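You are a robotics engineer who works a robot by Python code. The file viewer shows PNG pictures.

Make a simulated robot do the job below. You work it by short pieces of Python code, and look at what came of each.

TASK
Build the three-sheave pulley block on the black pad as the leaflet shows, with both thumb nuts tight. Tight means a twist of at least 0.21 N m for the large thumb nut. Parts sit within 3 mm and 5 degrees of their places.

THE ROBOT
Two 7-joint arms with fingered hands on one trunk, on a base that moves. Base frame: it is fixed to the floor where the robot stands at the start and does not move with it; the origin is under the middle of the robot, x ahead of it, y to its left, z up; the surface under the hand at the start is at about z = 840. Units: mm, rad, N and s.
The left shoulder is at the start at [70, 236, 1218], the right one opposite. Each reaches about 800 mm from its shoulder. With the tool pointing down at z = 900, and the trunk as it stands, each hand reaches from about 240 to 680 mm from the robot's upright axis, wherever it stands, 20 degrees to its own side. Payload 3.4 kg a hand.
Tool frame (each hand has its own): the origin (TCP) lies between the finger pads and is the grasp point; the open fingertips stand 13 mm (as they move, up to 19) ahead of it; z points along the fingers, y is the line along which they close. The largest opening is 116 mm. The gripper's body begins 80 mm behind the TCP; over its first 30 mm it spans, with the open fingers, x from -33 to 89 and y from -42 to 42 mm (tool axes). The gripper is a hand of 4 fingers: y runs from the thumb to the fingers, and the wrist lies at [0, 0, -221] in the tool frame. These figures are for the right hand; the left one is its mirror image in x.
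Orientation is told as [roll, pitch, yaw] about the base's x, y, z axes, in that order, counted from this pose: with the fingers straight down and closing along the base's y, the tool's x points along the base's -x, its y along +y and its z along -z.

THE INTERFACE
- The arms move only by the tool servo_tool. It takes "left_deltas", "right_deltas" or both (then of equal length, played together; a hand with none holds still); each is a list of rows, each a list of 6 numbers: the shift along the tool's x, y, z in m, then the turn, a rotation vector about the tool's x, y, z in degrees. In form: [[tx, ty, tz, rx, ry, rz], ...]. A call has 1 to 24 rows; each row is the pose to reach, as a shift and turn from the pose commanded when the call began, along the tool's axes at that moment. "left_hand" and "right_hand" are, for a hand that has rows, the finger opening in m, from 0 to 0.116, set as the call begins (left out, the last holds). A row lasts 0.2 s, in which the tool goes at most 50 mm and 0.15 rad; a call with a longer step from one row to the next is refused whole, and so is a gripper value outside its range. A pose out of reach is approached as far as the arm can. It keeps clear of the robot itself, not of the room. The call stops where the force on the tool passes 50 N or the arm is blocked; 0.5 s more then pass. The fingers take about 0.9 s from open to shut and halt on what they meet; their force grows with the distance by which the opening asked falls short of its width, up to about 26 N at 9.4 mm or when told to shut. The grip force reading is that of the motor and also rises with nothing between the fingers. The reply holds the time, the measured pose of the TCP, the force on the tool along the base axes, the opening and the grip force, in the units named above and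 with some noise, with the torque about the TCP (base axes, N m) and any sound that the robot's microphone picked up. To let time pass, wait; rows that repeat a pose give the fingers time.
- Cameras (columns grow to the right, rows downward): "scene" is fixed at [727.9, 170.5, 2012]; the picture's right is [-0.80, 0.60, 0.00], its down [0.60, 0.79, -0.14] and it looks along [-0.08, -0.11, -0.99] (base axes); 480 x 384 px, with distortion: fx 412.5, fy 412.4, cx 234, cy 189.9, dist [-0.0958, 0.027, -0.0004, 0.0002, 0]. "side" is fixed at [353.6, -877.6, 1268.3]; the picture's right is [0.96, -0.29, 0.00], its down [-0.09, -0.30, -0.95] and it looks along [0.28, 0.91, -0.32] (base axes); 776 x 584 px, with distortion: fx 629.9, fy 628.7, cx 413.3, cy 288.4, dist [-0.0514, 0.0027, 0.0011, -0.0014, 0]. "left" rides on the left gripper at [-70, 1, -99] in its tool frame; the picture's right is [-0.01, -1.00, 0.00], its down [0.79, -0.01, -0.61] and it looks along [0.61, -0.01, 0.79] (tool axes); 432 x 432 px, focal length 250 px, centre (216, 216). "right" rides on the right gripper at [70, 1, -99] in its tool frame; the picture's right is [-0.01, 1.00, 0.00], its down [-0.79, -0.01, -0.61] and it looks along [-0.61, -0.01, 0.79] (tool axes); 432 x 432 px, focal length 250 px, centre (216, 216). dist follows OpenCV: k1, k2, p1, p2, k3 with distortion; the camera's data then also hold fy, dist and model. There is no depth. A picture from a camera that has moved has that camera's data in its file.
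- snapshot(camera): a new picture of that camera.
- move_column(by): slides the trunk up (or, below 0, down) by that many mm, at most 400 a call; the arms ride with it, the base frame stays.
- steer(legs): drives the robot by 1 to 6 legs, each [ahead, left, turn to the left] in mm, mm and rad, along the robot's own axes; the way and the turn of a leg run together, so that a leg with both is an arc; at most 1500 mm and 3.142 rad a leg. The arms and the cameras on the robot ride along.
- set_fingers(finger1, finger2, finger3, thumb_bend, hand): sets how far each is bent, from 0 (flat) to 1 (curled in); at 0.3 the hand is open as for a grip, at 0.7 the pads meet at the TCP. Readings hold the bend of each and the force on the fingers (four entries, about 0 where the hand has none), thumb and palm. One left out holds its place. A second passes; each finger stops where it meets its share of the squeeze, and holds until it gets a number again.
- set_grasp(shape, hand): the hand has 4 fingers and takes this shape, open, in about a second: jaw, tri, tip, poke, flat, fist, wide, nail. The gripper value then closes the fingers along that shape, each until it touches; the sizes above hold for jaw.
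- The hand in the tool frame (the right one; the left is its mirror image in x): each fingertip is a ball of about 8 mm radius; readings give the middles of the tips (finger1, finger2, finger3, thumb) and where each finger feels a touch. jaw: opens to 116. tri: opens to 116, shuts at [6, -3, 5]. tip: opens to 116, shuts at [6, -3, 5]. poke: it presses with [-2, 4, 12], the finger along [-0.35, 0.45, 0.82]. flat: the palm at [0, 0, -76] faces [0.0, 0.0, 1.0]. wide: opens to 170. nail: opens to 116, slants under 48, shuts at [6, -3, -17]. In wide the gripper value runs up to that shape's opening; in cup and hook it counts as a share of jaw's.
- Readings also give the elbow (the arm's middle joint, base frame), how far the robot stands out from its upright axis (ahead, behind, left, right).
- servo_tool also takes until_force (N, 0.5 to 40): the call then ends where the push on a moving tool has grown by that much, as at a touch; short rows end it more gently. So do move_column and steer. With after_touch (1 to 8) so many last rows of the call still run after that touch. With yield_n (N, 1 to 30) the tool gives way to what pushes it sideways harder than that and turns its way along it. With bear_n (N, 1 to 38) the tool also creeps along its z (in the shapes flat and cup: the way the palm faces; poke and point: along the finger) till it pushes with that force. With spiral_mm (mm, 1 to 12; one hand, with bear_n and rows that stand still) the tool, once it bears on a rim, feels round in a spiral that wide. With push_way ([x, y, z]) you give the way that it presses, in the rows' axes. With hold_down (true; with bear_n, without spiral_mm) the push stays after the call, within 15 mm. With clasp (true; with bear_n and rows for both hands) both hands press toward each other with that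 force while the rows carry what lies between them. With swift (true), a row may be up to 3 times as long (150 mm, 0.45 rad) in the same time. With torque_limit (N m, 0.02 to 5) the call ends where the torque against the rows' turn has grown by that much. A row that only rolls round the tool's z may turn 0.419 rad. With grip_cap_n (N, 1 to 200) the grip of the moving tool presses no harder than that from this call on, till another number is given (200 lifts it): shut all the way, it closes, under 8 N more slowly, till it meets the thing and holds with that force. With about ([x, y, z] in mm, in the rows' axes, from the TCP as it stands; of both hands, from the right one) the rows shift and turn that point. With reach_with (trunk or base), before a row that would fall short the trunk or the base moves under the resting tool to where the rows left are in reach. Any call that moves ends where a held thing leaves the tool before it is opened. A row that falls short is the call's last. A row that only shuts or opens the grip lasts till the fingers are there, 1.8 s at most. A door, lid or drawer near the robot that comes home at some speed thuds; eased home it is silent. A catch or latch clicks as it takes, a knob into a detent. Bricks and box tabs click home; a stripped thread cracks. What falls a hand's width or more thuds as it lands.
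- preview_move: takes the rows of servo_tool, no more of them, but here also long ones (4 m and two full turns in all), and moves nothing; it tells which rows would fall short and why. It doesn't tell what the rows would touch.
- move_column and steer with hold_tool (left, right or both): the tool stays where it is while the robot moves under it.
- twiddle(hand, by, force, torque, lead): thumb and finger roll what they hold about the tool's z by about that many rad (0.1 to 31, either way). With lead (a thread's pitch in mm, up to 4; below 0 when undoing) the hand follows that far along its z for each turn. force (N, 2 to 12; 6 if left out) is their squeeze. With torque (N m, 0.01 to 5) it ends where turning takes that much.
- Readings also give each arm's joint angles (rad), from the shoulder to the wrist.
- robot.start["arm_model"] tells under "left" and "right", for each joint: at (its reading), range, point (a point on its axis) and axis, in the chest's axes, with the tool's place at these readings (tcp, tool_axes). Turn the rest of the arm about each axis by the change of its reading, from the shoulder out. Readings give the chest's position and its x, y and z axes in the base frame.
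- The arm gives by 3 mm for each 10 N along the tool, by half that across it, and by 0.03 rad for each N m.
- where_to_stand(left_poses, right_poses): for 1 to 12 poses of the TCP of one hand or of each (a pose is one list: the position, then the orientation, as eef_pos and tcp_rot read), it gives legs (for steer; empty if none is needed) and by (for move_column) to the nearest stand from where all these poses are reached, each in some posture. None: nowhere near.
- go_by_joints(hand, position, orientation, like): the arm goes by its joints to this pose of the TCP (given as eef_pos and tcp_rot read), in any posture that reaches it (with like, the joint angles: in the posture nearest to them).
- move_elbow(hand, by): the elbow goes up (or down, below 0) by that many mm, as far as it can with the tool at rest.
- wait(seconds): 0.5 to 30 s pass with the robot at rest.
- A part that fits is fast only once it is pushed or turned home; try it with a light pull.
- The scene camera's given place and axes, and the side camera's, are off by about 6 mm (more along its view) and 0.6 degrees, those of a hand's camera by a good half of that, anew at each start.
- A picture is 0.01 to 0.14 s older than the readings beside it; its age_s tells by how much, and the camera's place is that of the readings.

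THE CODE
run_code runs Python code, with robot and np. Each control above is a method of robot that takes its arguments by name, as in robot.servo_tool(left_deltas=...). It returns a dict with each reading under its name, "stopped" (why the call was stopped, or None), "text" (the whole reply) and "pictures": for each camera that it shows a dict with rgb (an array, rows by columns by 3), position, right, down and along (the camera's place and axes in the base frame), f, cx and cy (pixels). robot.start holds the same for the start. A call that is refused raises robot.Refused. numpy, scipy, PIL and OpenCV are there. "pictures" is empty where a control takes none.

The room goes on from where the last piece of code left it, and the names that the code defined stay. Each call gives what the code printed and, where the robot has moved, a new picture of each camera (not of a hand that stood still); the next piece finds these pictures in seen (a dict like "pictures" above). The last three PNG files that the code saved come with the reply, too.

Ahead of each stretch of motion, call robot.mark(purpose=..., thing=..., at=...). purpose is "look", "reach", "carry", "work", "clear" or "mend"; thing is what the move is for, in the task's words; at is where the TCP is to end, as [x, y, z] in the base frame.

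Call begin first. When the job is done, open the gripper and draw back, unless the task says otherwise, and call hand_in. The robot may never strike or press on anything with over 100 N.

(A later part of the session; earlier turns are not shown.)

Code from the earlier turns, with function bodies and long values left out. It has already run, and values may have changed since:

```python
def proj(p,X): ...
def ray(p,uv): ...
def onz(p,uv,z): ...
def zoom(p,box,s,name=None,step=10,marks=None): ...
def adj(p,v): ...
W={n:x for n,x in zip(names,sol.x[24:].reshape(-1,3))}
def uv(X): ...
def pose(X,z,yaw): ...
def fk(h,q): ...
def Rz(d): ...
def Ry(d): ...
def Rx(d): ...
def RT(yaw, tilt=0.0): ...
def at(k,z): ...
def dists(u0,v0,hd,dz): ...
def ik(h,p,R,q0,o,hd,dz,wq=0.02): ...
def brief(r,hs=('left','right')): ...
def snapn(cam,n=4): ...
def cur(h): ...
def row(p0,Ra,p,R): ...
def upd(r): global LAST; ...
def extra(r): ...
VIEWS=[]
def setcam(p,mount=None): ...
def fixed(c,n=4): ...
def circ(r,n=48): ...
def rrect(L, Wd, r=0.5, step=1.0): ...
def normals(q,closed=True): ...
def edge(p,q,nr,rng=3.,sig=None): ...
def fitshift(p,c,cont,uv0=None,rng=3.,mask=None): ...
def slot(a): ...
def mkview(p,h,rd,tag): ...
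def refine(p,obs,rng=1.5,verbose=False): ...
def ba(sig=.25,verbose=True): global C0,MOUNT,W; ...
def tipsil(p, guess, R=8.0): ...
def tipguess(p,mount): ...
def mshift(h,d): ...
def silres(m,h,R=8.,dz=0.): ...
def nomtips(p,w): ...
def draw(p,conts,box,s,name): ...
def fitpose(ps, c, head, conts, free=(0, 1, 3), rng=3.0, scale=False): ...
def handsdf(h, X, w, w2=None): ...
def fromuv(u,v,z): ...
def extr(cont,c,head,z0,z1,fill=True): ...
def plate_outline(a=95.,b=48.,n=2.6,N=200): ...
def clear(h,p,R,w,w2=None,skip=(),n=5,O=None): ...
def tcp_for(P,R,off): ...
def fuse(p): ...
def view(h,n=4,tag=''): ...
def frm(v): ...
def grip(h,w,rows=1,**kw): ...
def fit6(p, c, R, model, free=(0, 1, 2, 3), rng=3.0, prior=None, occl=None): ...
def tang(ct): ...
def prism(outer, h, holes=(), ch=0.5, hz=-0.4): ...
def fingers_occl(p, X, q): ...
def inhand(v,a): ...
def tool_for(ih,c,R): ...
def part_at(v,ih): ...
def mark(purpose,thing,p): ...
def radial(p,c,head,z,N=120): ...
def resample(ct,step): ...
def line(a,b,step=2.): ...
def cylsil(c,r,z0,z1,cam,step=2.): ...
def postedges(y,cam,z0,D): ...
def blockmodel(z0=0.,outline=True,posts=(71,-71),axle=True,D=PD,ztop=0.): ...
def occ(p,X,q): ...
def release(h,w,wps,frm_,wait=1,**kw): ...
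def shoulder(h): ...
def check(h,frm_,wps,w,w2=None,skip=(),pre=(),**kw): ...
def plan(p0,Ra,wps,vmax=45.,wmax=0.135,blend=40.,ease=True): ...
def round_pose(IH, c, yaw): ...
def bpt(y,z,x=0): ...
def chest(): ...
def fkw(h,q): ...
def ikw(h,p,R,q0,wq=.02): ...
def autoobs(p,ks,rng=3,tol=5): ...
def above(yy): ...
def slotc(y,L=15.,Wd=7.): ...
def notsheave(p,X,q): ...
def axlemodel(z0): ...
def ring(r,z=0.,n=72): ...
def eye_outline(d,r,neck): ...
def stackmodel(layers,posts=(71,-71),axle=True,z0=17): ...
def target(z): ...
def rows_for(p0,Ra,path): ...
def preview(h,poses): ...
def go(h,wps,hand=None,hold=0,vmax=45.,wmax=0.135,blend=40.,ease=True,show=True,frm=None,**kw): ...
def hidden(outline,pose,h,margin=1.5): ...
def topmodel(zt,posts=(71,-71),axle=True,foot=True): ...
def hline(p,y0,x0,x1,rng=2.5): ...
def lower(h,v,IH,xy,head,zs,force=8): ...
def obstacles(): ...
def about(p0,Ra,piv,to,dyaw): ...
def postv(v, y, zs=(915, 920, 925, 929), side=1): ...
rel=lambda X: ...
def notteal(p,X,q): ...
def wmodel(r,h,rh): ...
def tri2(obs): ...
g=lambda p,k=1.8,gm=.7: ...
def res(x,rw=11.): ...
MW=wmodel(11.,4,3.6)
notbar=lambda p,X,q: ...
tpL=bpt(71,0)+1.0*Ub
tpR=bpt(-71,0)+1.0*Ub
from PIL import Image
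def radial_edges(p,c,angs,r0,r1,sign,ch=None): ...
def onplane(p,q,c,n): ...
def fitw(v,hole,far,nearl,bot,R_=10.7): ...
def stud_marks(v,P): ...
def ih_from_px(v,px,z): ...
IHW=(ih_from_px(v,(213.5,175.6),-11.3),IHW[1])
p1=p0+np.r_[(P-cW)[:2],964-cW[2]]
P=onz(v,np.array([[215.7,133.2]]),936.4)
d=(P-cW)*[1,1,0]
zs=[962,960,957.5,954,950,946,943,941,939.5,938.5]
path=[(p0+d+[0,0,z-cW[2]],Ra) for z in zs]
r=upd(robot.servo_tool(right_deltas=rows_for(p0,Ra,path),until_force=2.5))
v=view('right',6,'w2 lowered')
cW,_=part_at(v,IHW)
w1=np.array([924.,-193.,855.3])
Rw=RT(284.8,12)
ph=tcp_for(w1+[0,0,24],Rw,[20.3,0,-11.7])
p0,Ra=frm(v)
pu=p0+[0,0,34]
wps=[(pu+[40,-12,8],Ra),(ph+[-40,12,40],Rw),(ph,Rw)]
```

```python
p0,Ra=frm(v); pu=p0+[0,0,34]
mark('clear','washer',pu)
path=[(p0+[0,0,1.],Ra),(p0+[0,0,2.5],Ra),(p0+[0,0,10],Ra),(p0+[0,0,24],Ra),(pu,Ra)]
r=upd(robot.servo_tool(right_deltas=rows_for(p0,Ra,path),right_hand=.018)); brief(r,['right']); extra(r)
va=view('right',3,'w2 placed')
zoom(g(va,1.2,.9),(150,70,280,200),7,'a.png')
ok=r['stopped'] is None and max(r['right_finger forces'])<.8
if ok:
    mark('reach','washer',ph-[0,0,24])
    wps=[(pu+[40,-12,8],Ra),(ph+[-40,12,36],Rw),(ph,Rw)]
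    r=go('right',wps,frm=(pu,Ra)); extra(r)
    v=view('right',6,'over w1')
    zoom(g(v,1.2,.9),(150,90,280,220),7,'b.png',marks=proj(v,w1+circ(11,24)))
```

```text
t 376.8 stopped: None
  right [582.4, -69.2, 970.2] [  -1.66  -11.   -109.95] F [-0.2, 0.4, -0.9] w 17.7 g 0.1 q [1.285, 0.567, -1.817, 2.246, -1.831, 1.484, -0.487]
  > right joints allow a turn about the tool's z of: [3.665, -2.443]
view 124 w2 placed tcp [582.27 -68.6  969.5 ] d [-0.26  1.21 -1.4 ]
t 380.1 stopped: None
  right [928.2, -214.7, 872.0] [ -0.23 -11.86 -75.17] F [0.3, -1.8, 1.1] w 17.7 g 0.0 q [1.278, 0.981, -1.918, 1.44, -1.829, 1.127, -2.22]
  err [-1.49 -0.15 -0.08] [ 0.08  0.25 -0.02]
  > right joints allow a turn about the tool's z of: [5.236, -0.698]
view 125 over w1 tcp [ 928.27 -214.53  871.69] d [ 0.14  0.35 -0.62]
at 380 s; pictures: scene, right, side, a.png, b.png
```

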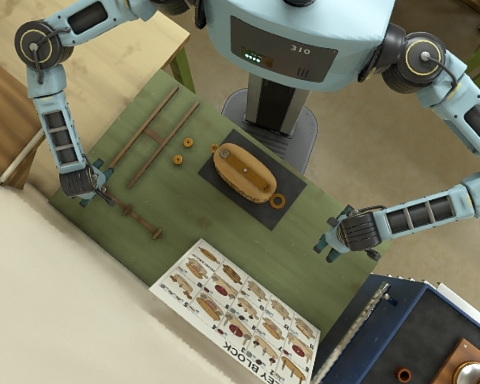

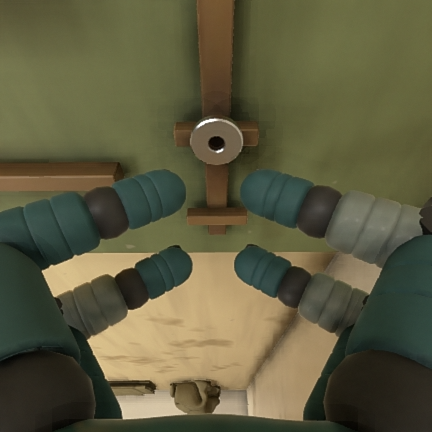

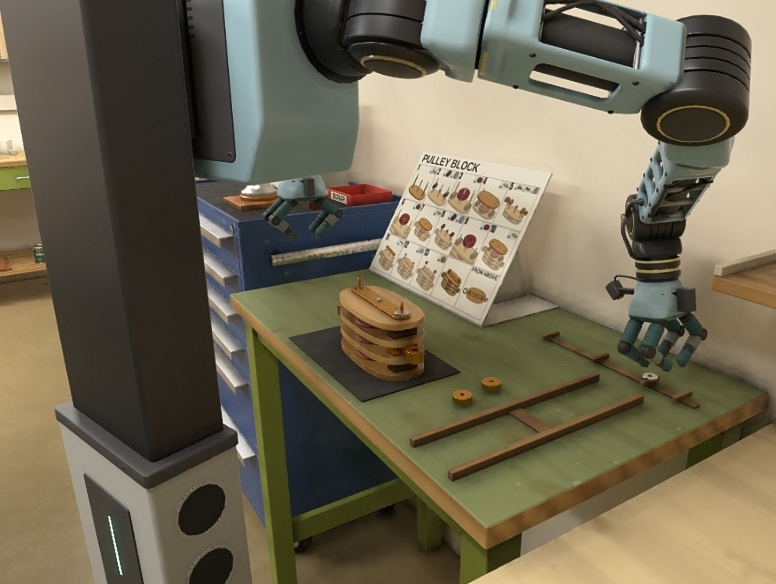

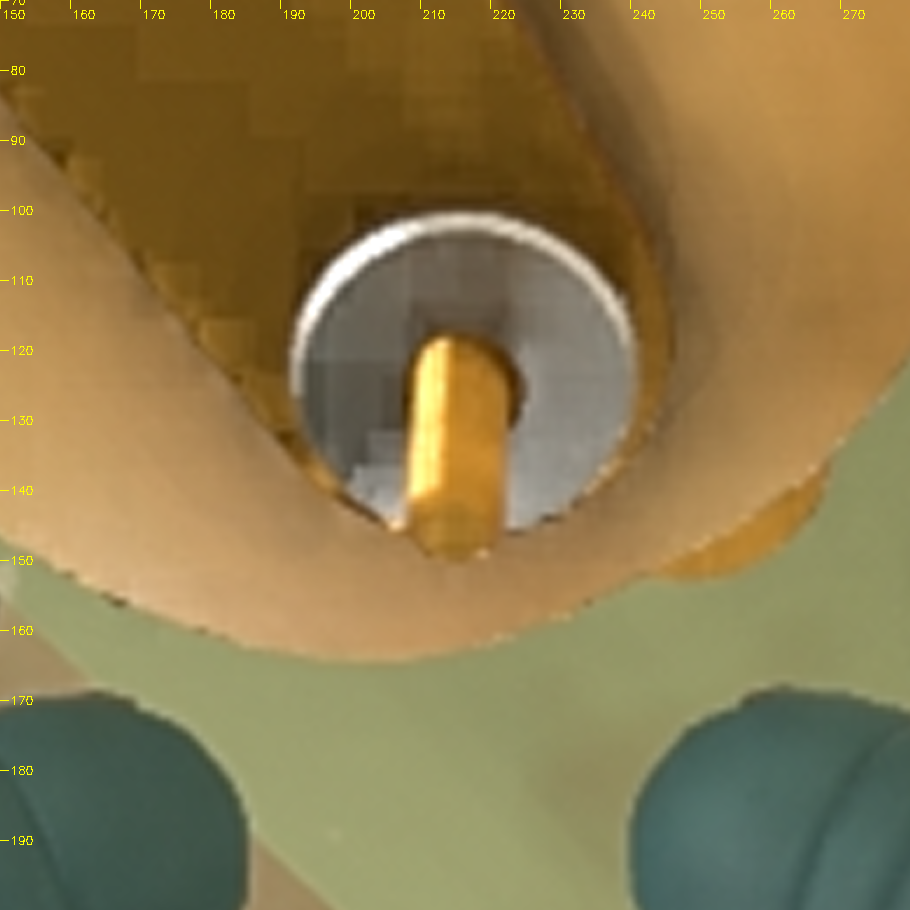

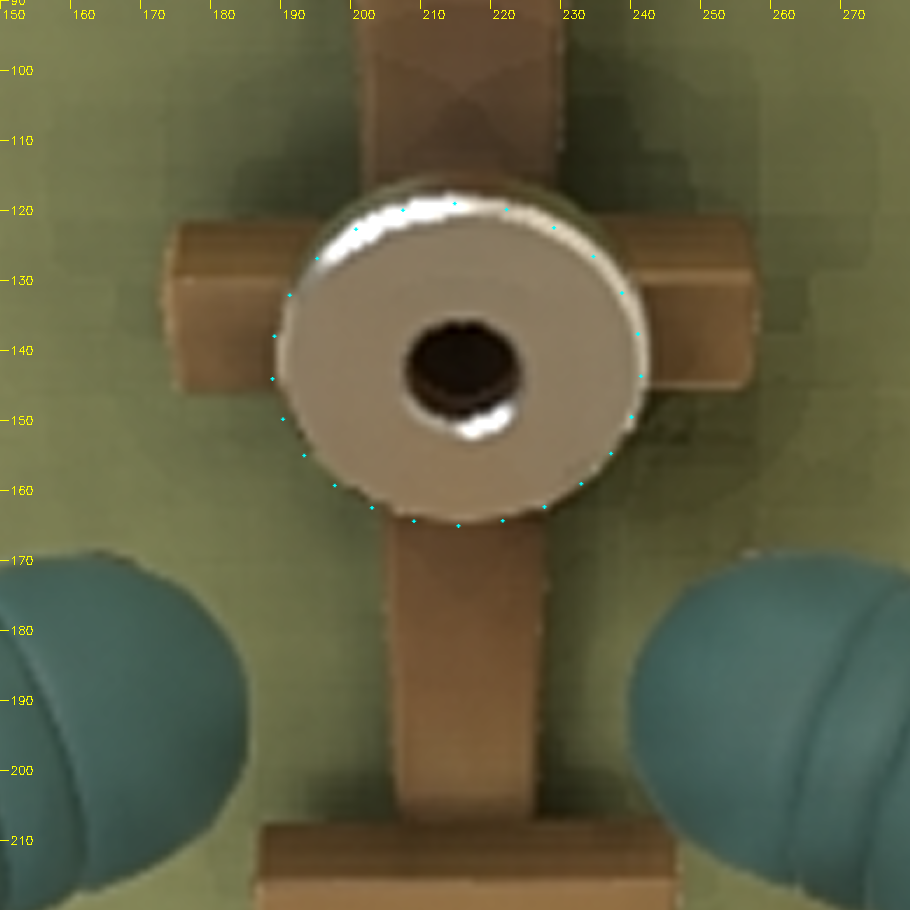

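```python
a=fit6(v,w1,np.eye(3),MW,free=(0,1,2),rng=2.5,prior=[5,5,1,1,1,1]); print(a['c'],a['e'])
c=onz(v,np.array([[216.2,143.4]]),855.3); print(c)
OFFW=np.array([20.5,.7,-11.5])
p0,Ra=frm(v)
pt=tcp_for(c+[0,0,6.5],Ra,OFFW); print(pt-p0)
r=go('right',[(p0+(pt-p0)*[1,1,.55],Ra),(pt,Ra)],vmax=7,blend=0,frm=frm(v),until_force=4)
v=view('right',6,'at w1')
a=fit6(v,c,np.eye(3),MW,free=(0,1,2),rng=2.5,prior=[5,5,1,1,1,1],occl=notteal); print(a['c'],a['e'],inhand(v,a)[0])
zoom(g(v,1.2,.9),(150,110,280,240),7,'b.png',marks=a['pts'][0])
```

```text
[ 924.3  -192.17  856.3 ] 0.3224961172276619
[ 924.36 -192.68  855.3 ]
[  1.12  -0.03 -16.91]
t 381.4 stopped: None
  right [928.6, -214.7, 855.7] [ -0.23 -11.92 -75.17] F [-0.8, 0.2, 0.2] w 17.7 g 0.0 q [1.243, 0.946, -1.922, 1.388, -1.829, 1.094, -2.225]
  err [-0.79 -0.14  0.92] [-0.   -0.03 -0.03]
view 126 at w1 tcp [ 928.51 -214.56  856.02] d [-0.18  0.28  0.65]
[ 924.25 -192.9   856.58] 0.3816582735596783 [21.43  1.43 -5.11]
at 381 s; pictures: scene, right, side, b.png
```

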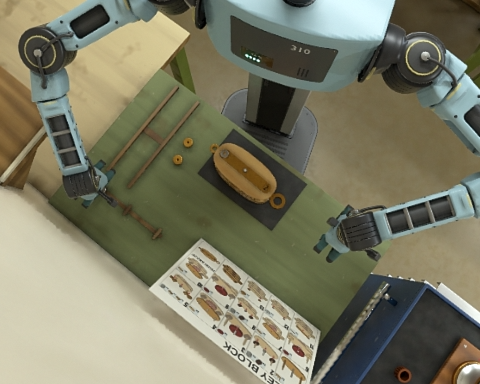

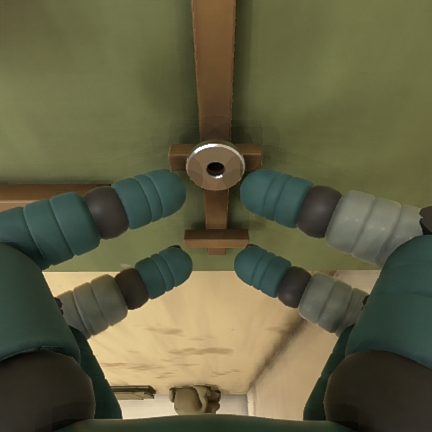

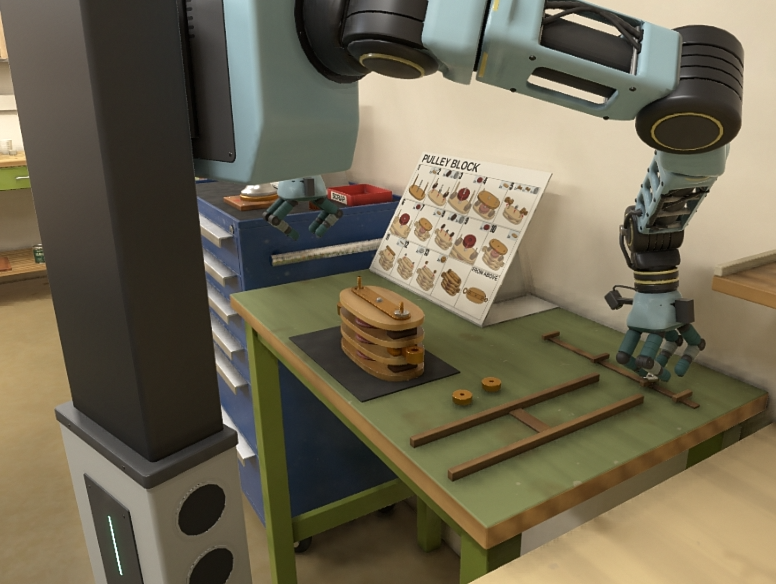

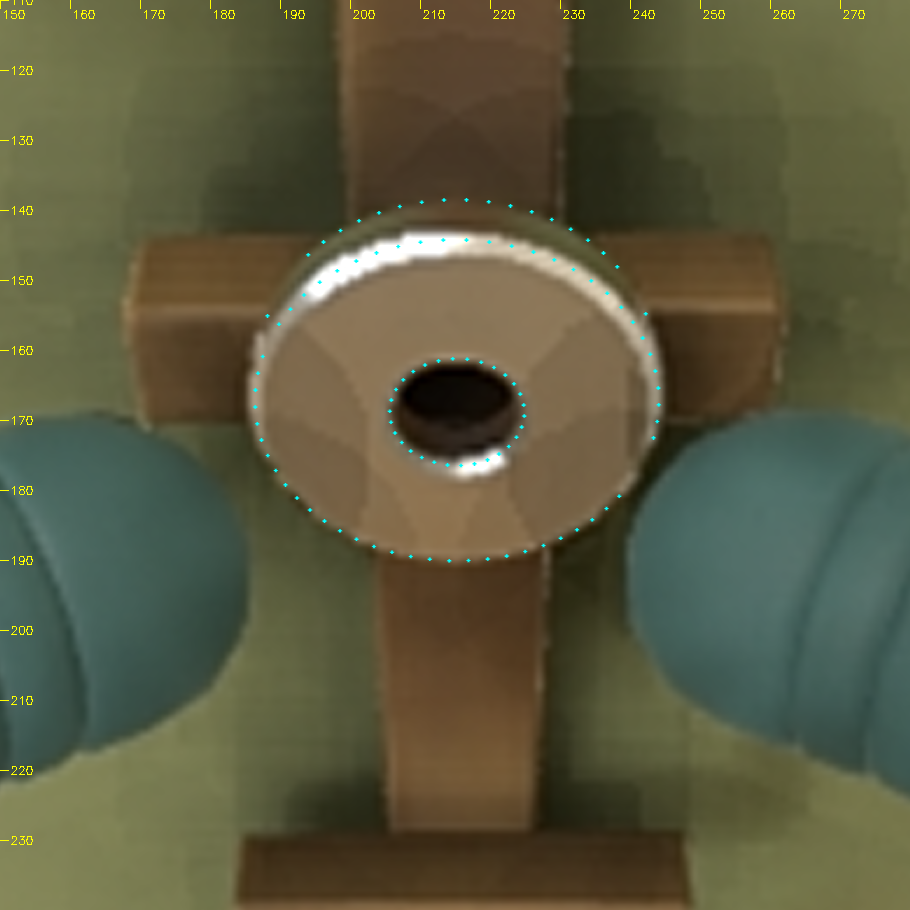

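```python
p0,Ra=frm(v); pt=tcp_for(a['c'],Ra,OFFW); d=pt-p0; print(d)
path=[(p0+d*[1,1,0]+[0,0,z],Ra) for z in (-2,-4,-5.5,-6.8,-8,-9)]
r=upd(robot.servo_tool(right_deltas=rows_for(p0,Ra,path),until_force=3)); brief(r,['right']); extra(r); print(r['right_finger forces'],r['right_touch'],r['right_fingertips'])
v=view('right',6,'on bar w1')
a=fit6(v,a['c'],np.eye(3),MW,free=(0,1,2),rng=3,prior=[5,5,1.5,1,1,1],occl=notteal); print(a['c'],a['e'],inhand(v,a)[0])
zoom(g(v,1.2,.9),(150,110,280,240),7,'b.png',marks=a['pts'][0])
```

```text
[ 0.77 -0.22 -6.45]
t 382.9 stopped: None
  right [931.0, -214.6, 848.9] [ -0.23 -11.86 -75.17] F [0.5, -0.5, 2.9] w 17.7 g 0.1 q [1.225, 0.93, -1.92, 1.356, -1.824, 1.077, -2.236]
  > right joints allow a turn about the tool's z of: [5.236, -0.698]
[1.5, 0.0, 0.1, 0.1, 1.3, 0.1] [[22.3, 15.0, -8.9], None, None, [24.1, -14.2, -9.5]] [[18.6, 17.3, -18.0], [-19.2, 17.1, -16.9], [-19.1, -16.2, -16.5], [18.8, -17.5, -17.4]]
view 127 on bar w1 tcp [ 929.87 -214.68  848.75] d [-2.27 -0.15 -0.29]
[ 923.96 -192.74  856.02] 0.34715717214630715 [ 20.72  -0.12 -11.8 ]
at 383 s; pictures: scene, right, side, b.png
```

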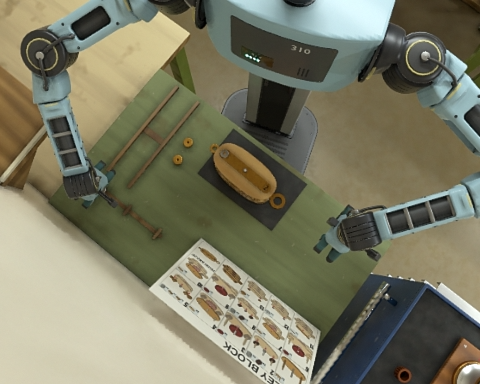

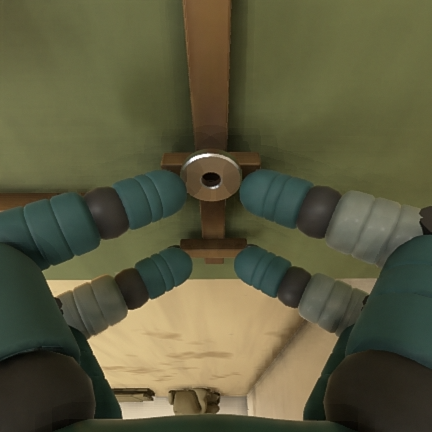

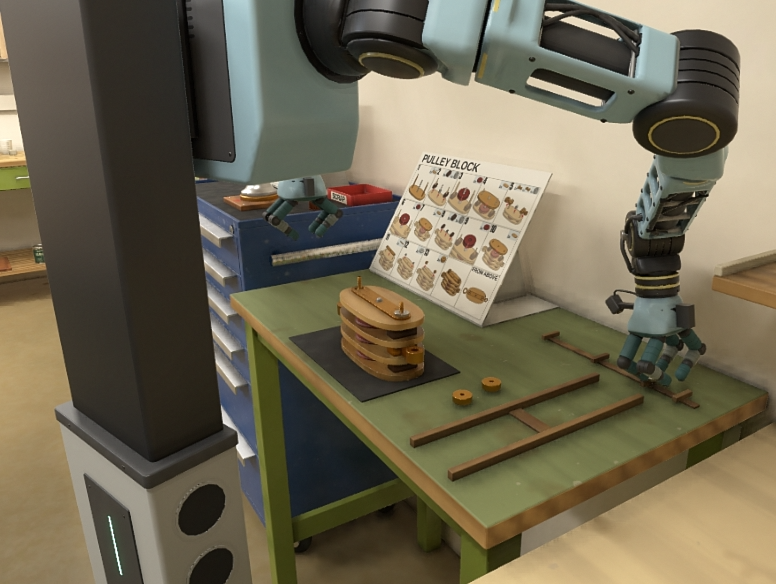

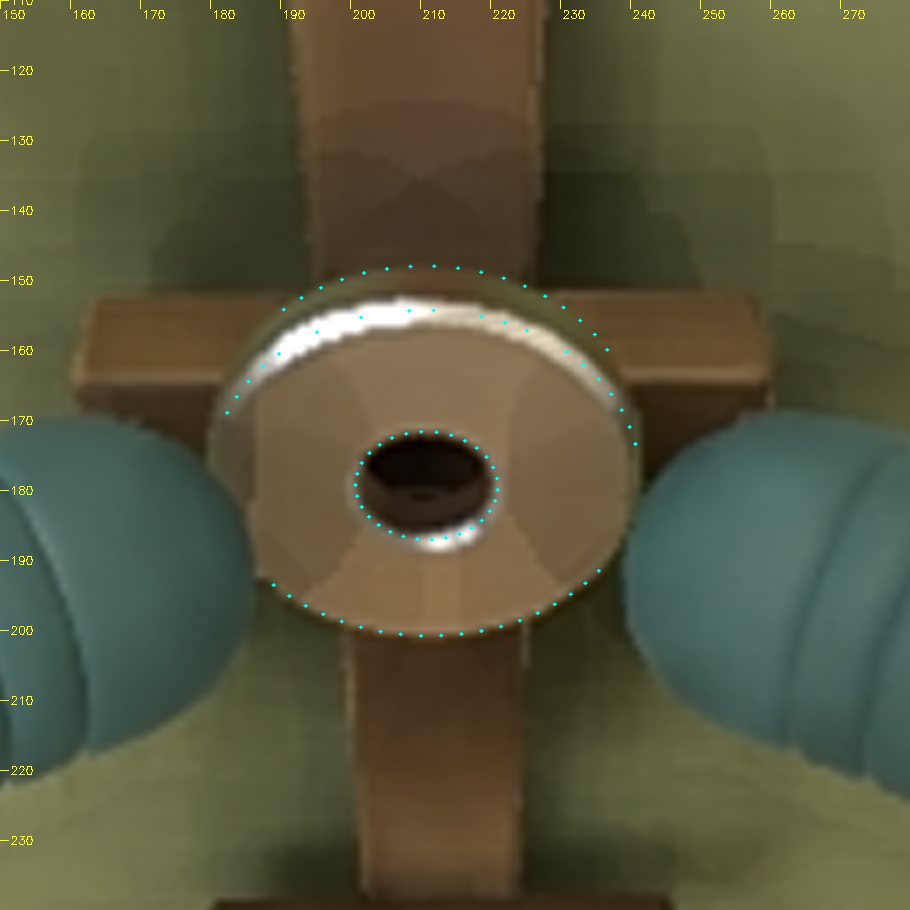

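```python
r=grip('right',0,rows=2,grip_cap_n=7,bear_n=3)
print(r['right_touch'])
v=view('right',6,'grip w1')
a=fit6(v,a['c'],np.eye(3),MW,free=(0,1,2),rng=3,prior=[5,5,1.5,1,1,1],occl=notteal); print(a['c'],a['e'],inhand(v,a)[0])
zoom(g(v,1.2,.9),(150,110,280,240),7,'b.png')
```

```text
t 383.9 stopped: None
  right [930.8, -214.2, 848.6] [ -0.23 -11.86 -75.17] F [-0.1, 0.1, 2.6] w 10.0 g 4.5 q [1.225, 0.929, -1.92, 1.354, -1.824, 1.077, -2.238]
  tips [[20.1, 15.0, -18.6], [-18.9, 7.5, -17.8], [-19.1, -7.3, -18.6], [18.4, -15.5, -18.4]] ff [2.0, 0.0, 0.0, 0.1, 2.7, 0.0]
  > right joints allow a turn about the tool's z of: [5.236, -0.698]
[[20.4, 11.1, -11.4], None, None, [19.4, -10.9, -11.8]]
view 128 grip w1 tcp [ 929.66 -214.31  848.53] d [-2.27 -0.21 -0.14]
[ 924.48 -192.49  856.13] 0.38614740697297334 [ 20.37   0.55 -12.06]
at 384 s; pictures: scene, right, side, b.png
```

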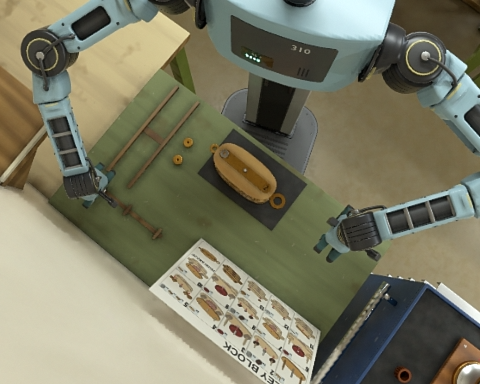

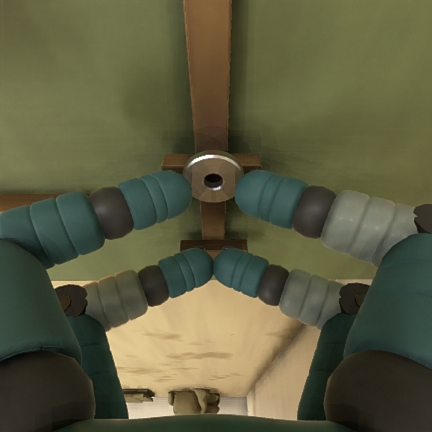

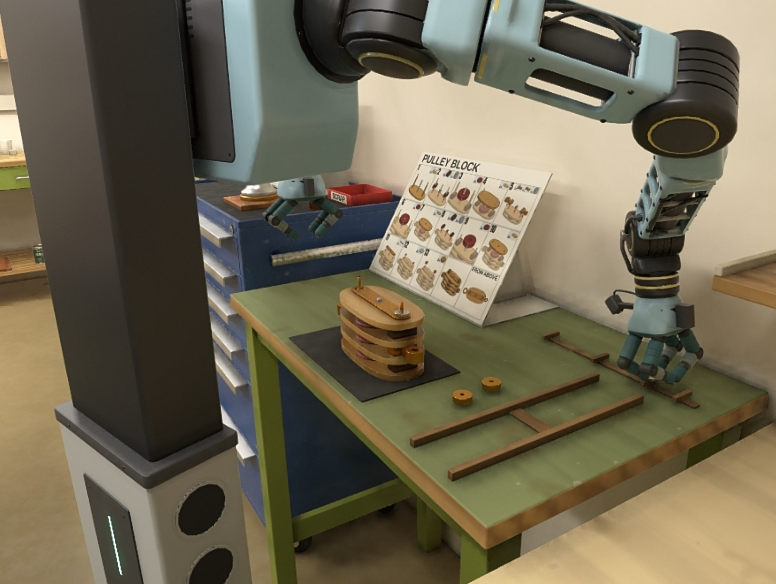

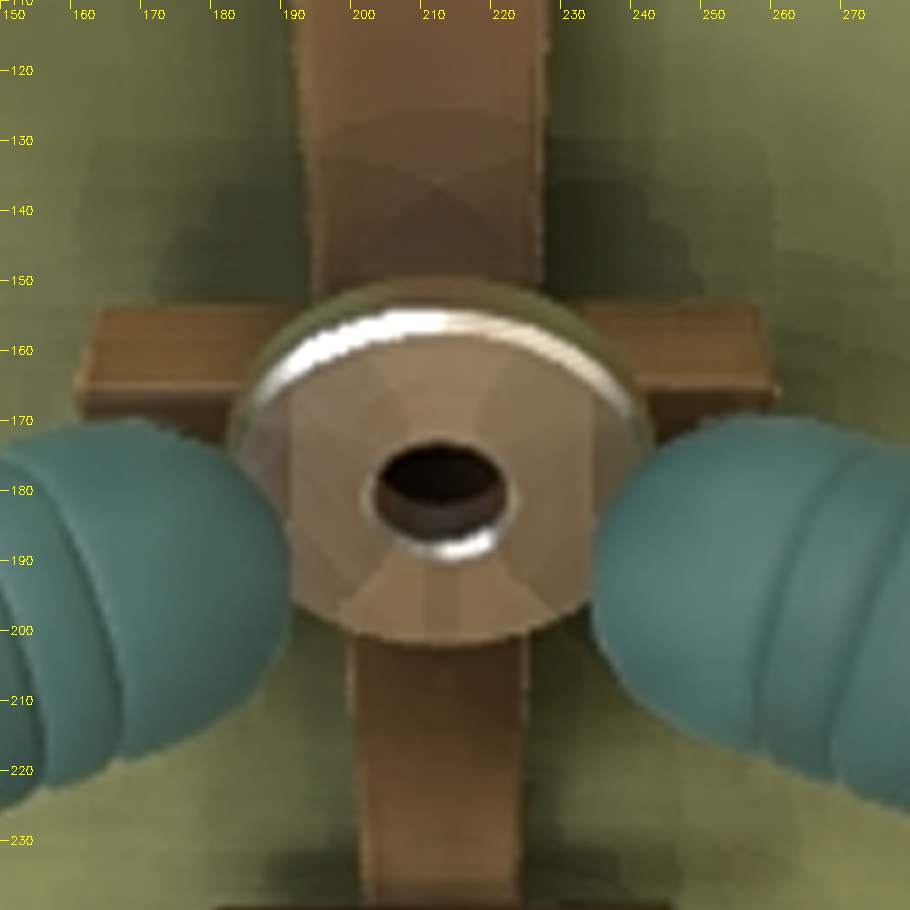

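```python
for i in (113,114,115,116,117,118,127,128):
    vv=VIEWS[i]; print(i,vv['tag'],vv['tp'].round(1),vv['tips'][[0,3]].tolist())
ims=[zoom(g(VIEWS[i],1.2,.9),(170,135,260,215),5) for i in (115,116,117,128)]
Image.fromarray(np.vstack([np.hstack(ims[:2]),np.hstack(ims[2:])])).save('a.png')
```

```text
113 w2 pressed [ 911.9 -284.7  836.4] [[18.4, 17.7, -18.3], [19.0, -18.1, -18.4]]
114 w2 pressed 2 [ 912.1 -284.2  836.7] [[18.9, 17.7, -16.8], [19.0, -18.1, -18.4]]
115 w2 nail grip [ 911.2 -284.8  836.6] [[19.8, 14.2, -17.1], [18.7, -13.6, -17.5]]
116 w2 nail grip 2 [ 911.4 -284.7  837.1] [[18.6, 14.1, -17.9], [18.7, -13.6, -17.5]]
117 w2 lifted [ 909.2 -288.8  858.4] [[18.5, 12.6, -17.2], [18.5, -13.0, -16.9]]
118 w2 lifted 2 [ 909.3 -288.8  858.3] [[18.5, 12.6, -17.2], [18.5, -13.0, -16.9]]
127 on bar w1 [ 929.9 -214.7  848.8] [[18.6, 17.3, -18.0], [18.8, -17.5, -17.4]]
128 grip w1 [ 929.7 -214.3  848.5] [[20.1, 15.0, -18.6], [18.4, -15.5, -18.4]]
at 384 s; pictures: a.png
```

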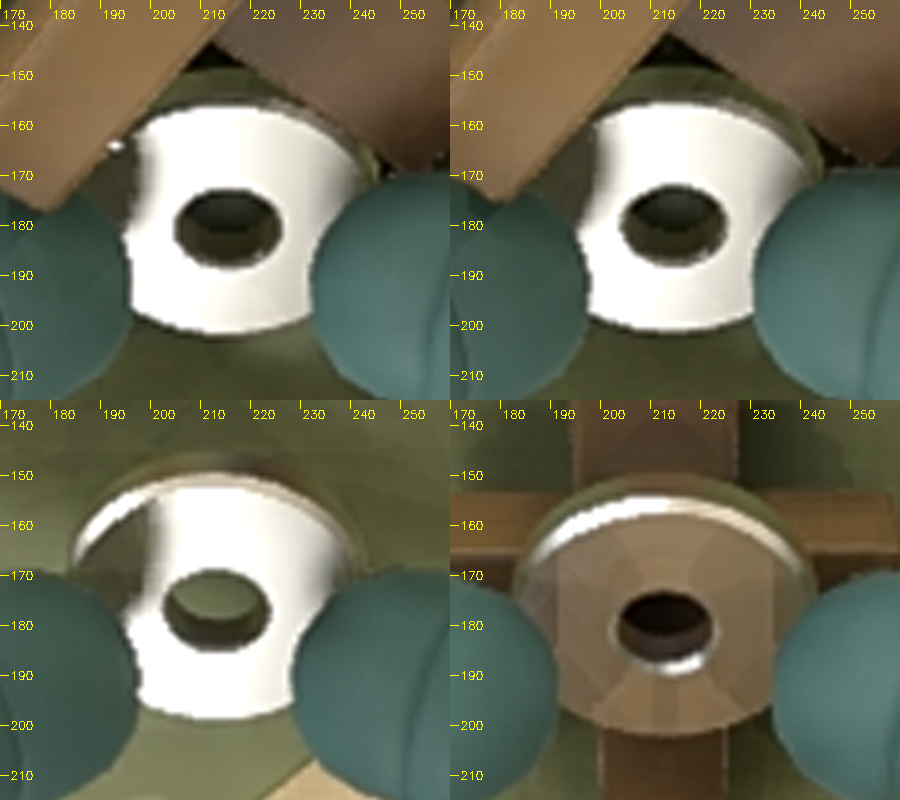

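```python
p0,Ra=frm(v)
path=[(p0+[0,0,z],Ra) for z in (.8,1.5,1.5)]
r=upd(robot.servo_tool(right_deltas=rows_for(p0,Ra,path))); brief(r,['right']); extra(r); print(r['right_finger forces'],r['right_touch'],r['right_fingertips'])
v=view('right',6,'grip w1 2')
zoom(g(v,1.2,.9),(170,135,260,215),10,'b.png')
```

```text
t 384.9 stopped: None
  right [929.9, -215.5, 849.3] [ -0.23 -11.86 -75.17] F [-0.3, 0.0, 1.5] w 8.6 g 2.8 q [1.227, 0.935, -1.92, 1.363, -1.826, 1.079, -2.234]
  > right joints allow a turn about the tool's z of: [5.236, -0.698]
[2.4, 0.1, 0.0, 0.0, 2.7, 0.0] [[19.6, 11.7, -9.3], None, None, [20.1, -10.5, -10.4]] [[18.8, 13.9, -17.9], [-19.5, 5.9, -17.5], [-19.1, -7.3, -18.6], [19.1, -14.4, -17.8]]
view 129 grip w1 2 tcp [ 929.49 -214.93  849.55] d [-0.82  1.14  0.49]
at 385 s; pictures: scene, side, b.png
```

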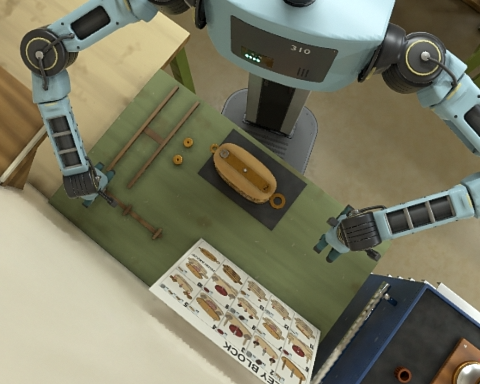

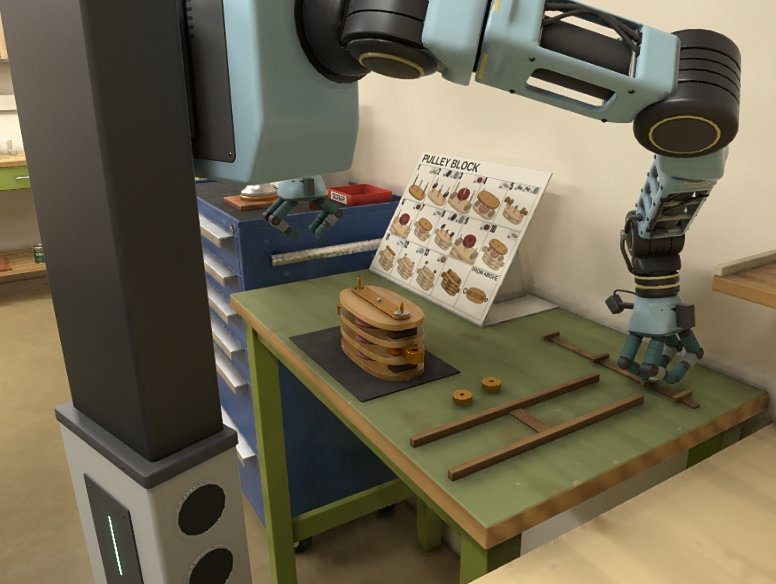

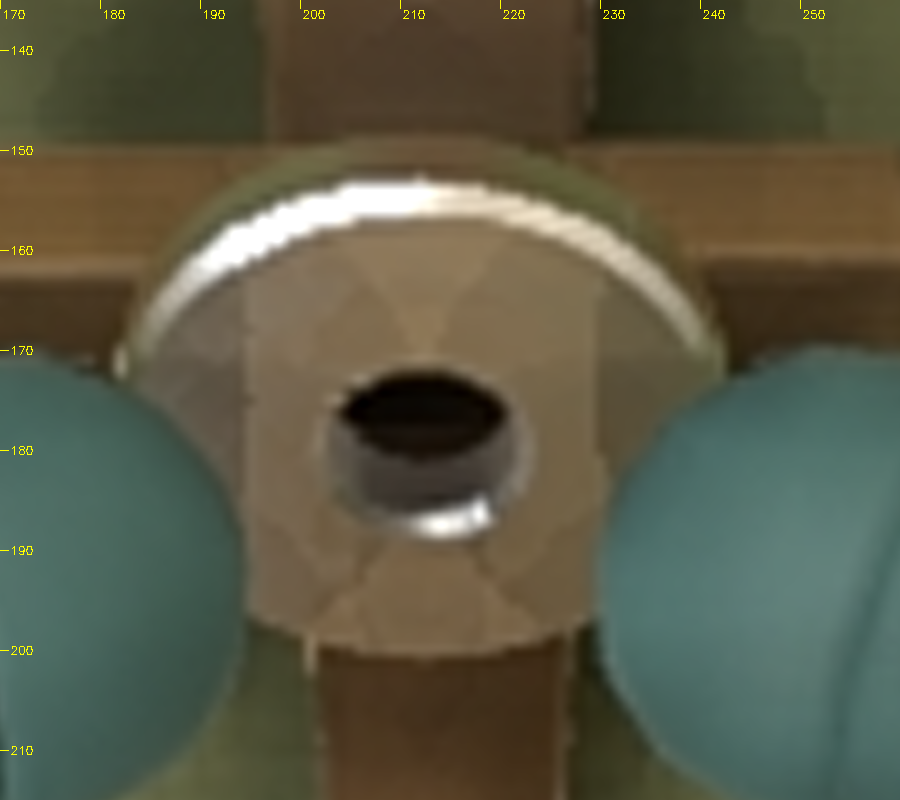

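```python
p0,Ra=frm(v)
pe=tcp_for([tpL[0],tpL[1],940.3],Ra,[21,.7,-11.3])
mark('carry','washer',pe)
path=[(p0+[0,0,z],Ra) for z in (.8,2,6,13,22)]
r=upd(robot.servo_tool(right_deltas=rows_for(p0,Ra,path))); brief(r,['right']); extra(r); print(r['right_finger forces'],r['right_touch'],r['right_fingertips'])
v=view('right',6,'w1 lifted')
zoom(g(v,1.2,.9),(170,135,260,215),10,'b.png')
```

```text
t 386.4 stopped: None
  right [929.8, -215.4, 869.4] [ -0.11 -11.86 -75.17] F [-0.2, 0.5, 0.2] w 7.8 g 2.8 q [1.269, 0.977, -1.911, 1.429, -1.829, 1.126, -2.227]
  > right joints allow a turn about the tool's z of: [5.236, -0.698]
[1.6, 0.0, 0.0, 0.0, 1.7, 0.0] [[20.5, 11.6, -9.7], None, None, [20.5, -10.1, -9.4]] [[18.8, 13.9, -17.9], [-18.8, 7.1, -17.9], [-19.1, -7.3, -18.6], [19.1, -14.4, -17.8]]
view 130 w1 lifted tcp [ 929.65 -214.85  869.42] d [-0.3   1.1   0.05]
at 386 s; pictures: scene, right, side, b.png
```

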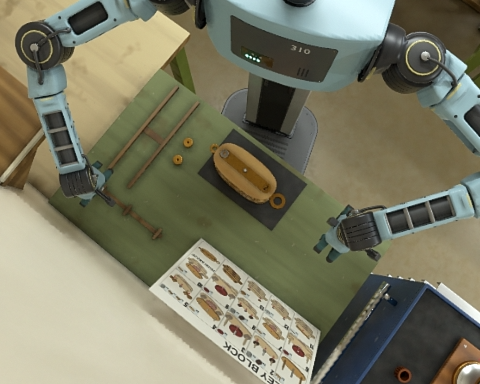

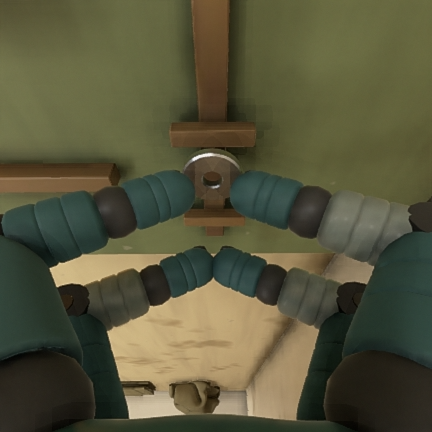

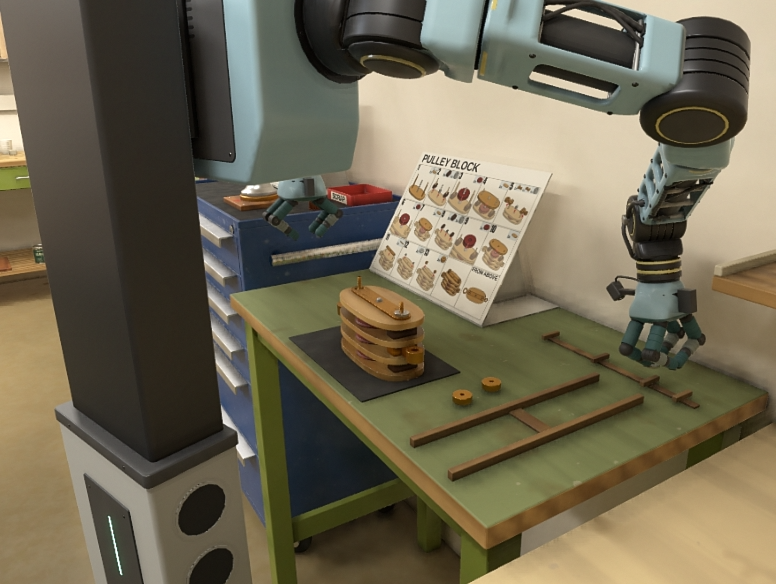

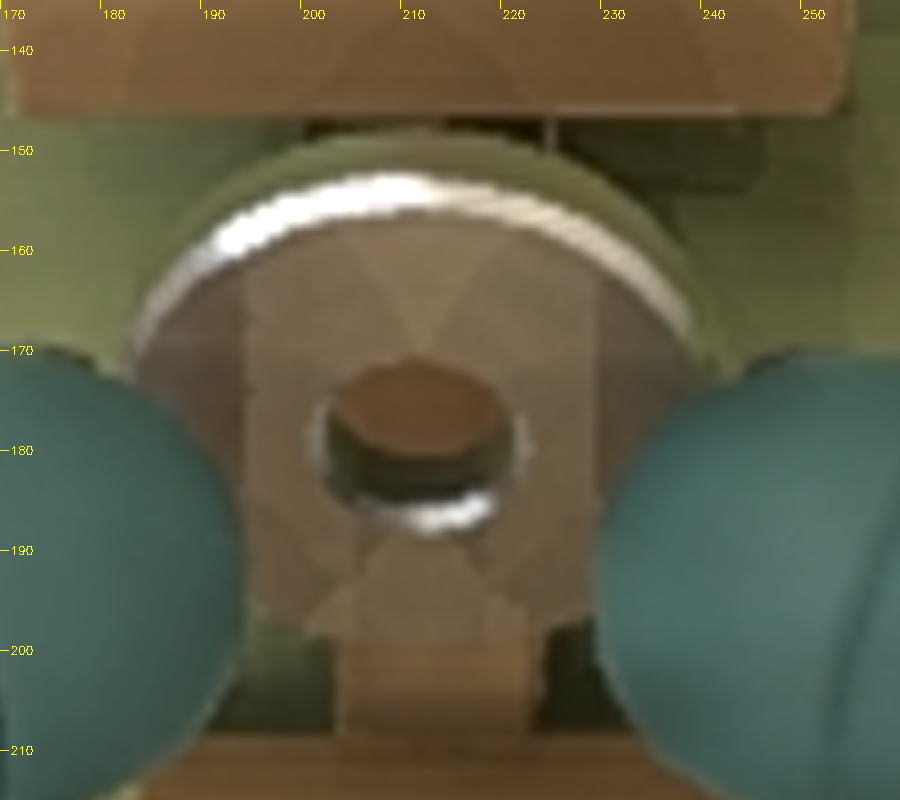

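```python
IHW=(ih_from_px(v,(212.3,179.2),-11.9),v['tR'].T@np.eye(3)); print(IHW[0])
p0,R0_=frm(v)
p,R=round_pose(IHW,[tpL[0],tpL[1],975.],283)
wps=[(p0+np.array([-25,18,45.]),R0_),(p0+(p-p0)*[.55,.5,0]+[0,0,122],R),(p+[22,-14,14],R),(p,R)]
check('right',frm(v),wps,8,2,vmax=38)
t=preview('right',plan(p0,R0_,wps,vmax=38))
if t.startswith('every row'):
    r=go('right',wps,vmax=38,frm=frm(v)); extra(r); print(r['right_finger forces'],r['right_fingertips'])
    v=view('right',6,'w1 hover')
    zoom(g(v,1.2,.9),(170,95,260,205),9,'a.png',marks=stud_marks(v,tpL))
else: print(t)
```

```text
[ 21.14   0.39 -11.9 ]
17 rows; reach 352 465 clear [((1.6, 'tipL', 'dist+1-1'), 15), ((1.8, 'tipL', 'dist+1-1'), 16), ((6.7, 'tipL', 'dist+1-1'), 14)]
every row is in reach
t 391.0 stopped: None
  right [566.1, 68.2, 968.7] [ -0.17 -12.09 -76.95] F [0.5, 0.4, 0.1] w 6.2 g 2.9 q [1.306, 0.017, -1.772, 1.679, -1.759, 1.587, -1.079]
  err [ 1.72 -1.39  0.99] [-0.2  -0.06  0.02]
  > right joints allow a turn about the tool's z of: [4.189, -1.92]
[2.5, 0.0, 0.0, 0.0, 2.3, 0.1] [[19.2, 12.5, -18.6], [-18.9, 5.4, -18.3], [-18.9, -6.2, -18.7], [18.4, -13.3, -18.6]]
view 131 w1 hover tcp [565.28  68.78 968.1 ] d [-1.63  1.15 -1.19]
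at 391 s; pictures: scene, right, side, a.png
```

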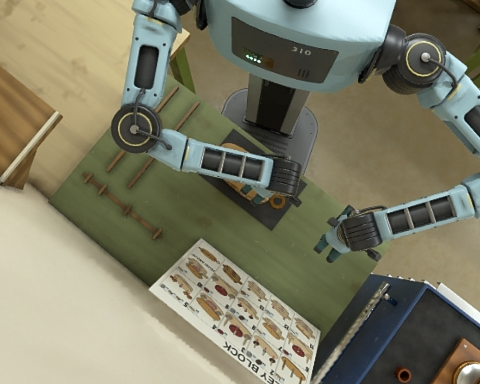

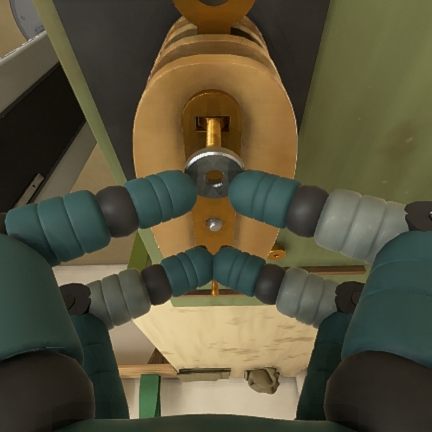

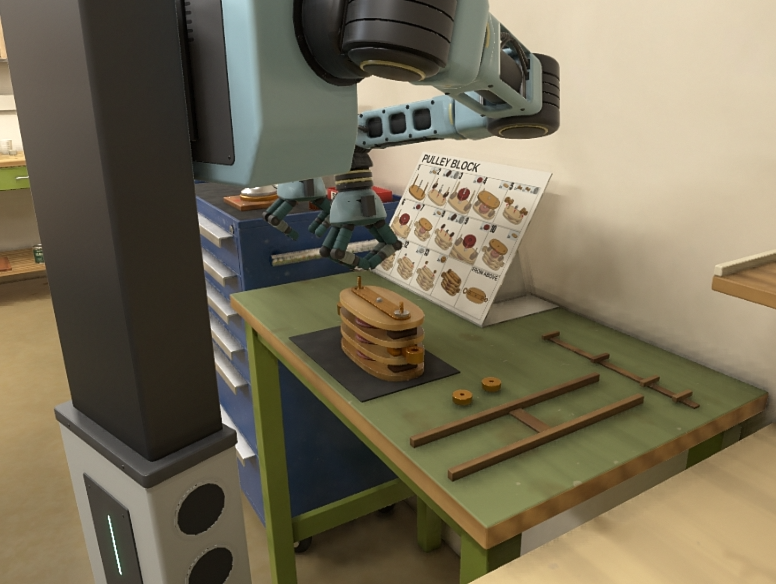

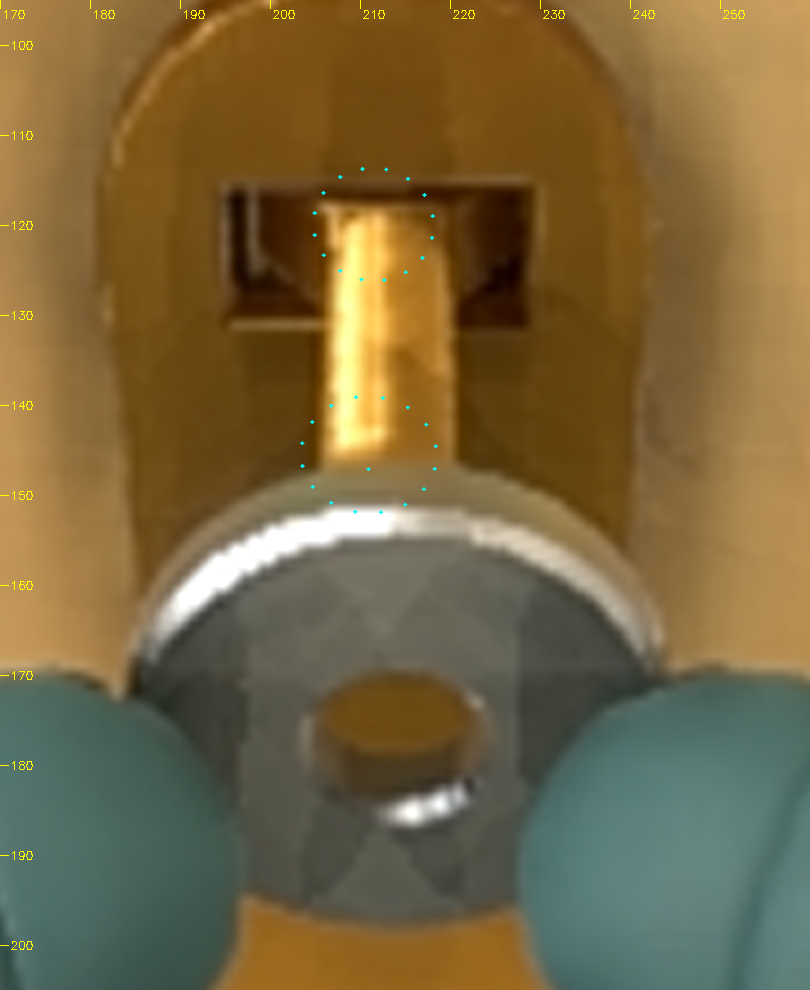

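```python
IHW=(ih_from_px(v,(214,177.6),-11.5),IHW[1]); print(IHW[0])
for z in (935.4,936.4,937.4):
    A=onz(v,np.array([[181.2,120],[242.2,120]]),z); print(z,np.linalg.norm(A[0]-A[1]))
P=onz(v,np.array([[213.1,123.3]]),936.4); print('post',P,P-tpL)
cW,_=part_at(v,IHW); print(cW-P)
p0,Ra=frm(v)
p1=p0+np.r_[(P-cW)[:2],964.5-cW[2]]
r=go('right',[(p0+(p1-p0)*[1,1,.6],Ra),(p1,Ra)],vmax=5,hold=1,frm=frm(v),blend=0); 
v=view('right',6,'w1 over tip')
cW,_=part_at(v,IHW); print(cW,cW-P)
zoom(g(v,1.2,.9),(175,105,255,205),10,'a.png',marks=stud_marks(v,P))
```

```text
[ 21.55   0.99 -11.5 ]
935.4 27.73312154195281
936.4 27.47400512381512
937.4 27.21488870567744
post [560.64  90.83 936.4 ] [ 1.06 -1.4  84.1 ]
[ 0.34  1.06 38.42]
t 392.2 stopped: None
  right [564.3, 69.0, 958.1] [ -0.17 -12.15 -76.95] F [-0.2, 0.2, -0.6] w 6.2 g 3.2 q [1.292, 0.014, -1.789, 1.665, -1.775, 1.569, -1.084]
  err [-0.64  1.28  0.32] [-0.03 -0.02  0.01]
view 132 w1 over tip tcp [563.9   69.   958.27] d [-0.8  -0.01  0.34]
[559.63  92.13 964.95] [-1.01  1.3  28.55]
at 392 s; pictures: scene, right, side, a.png
```

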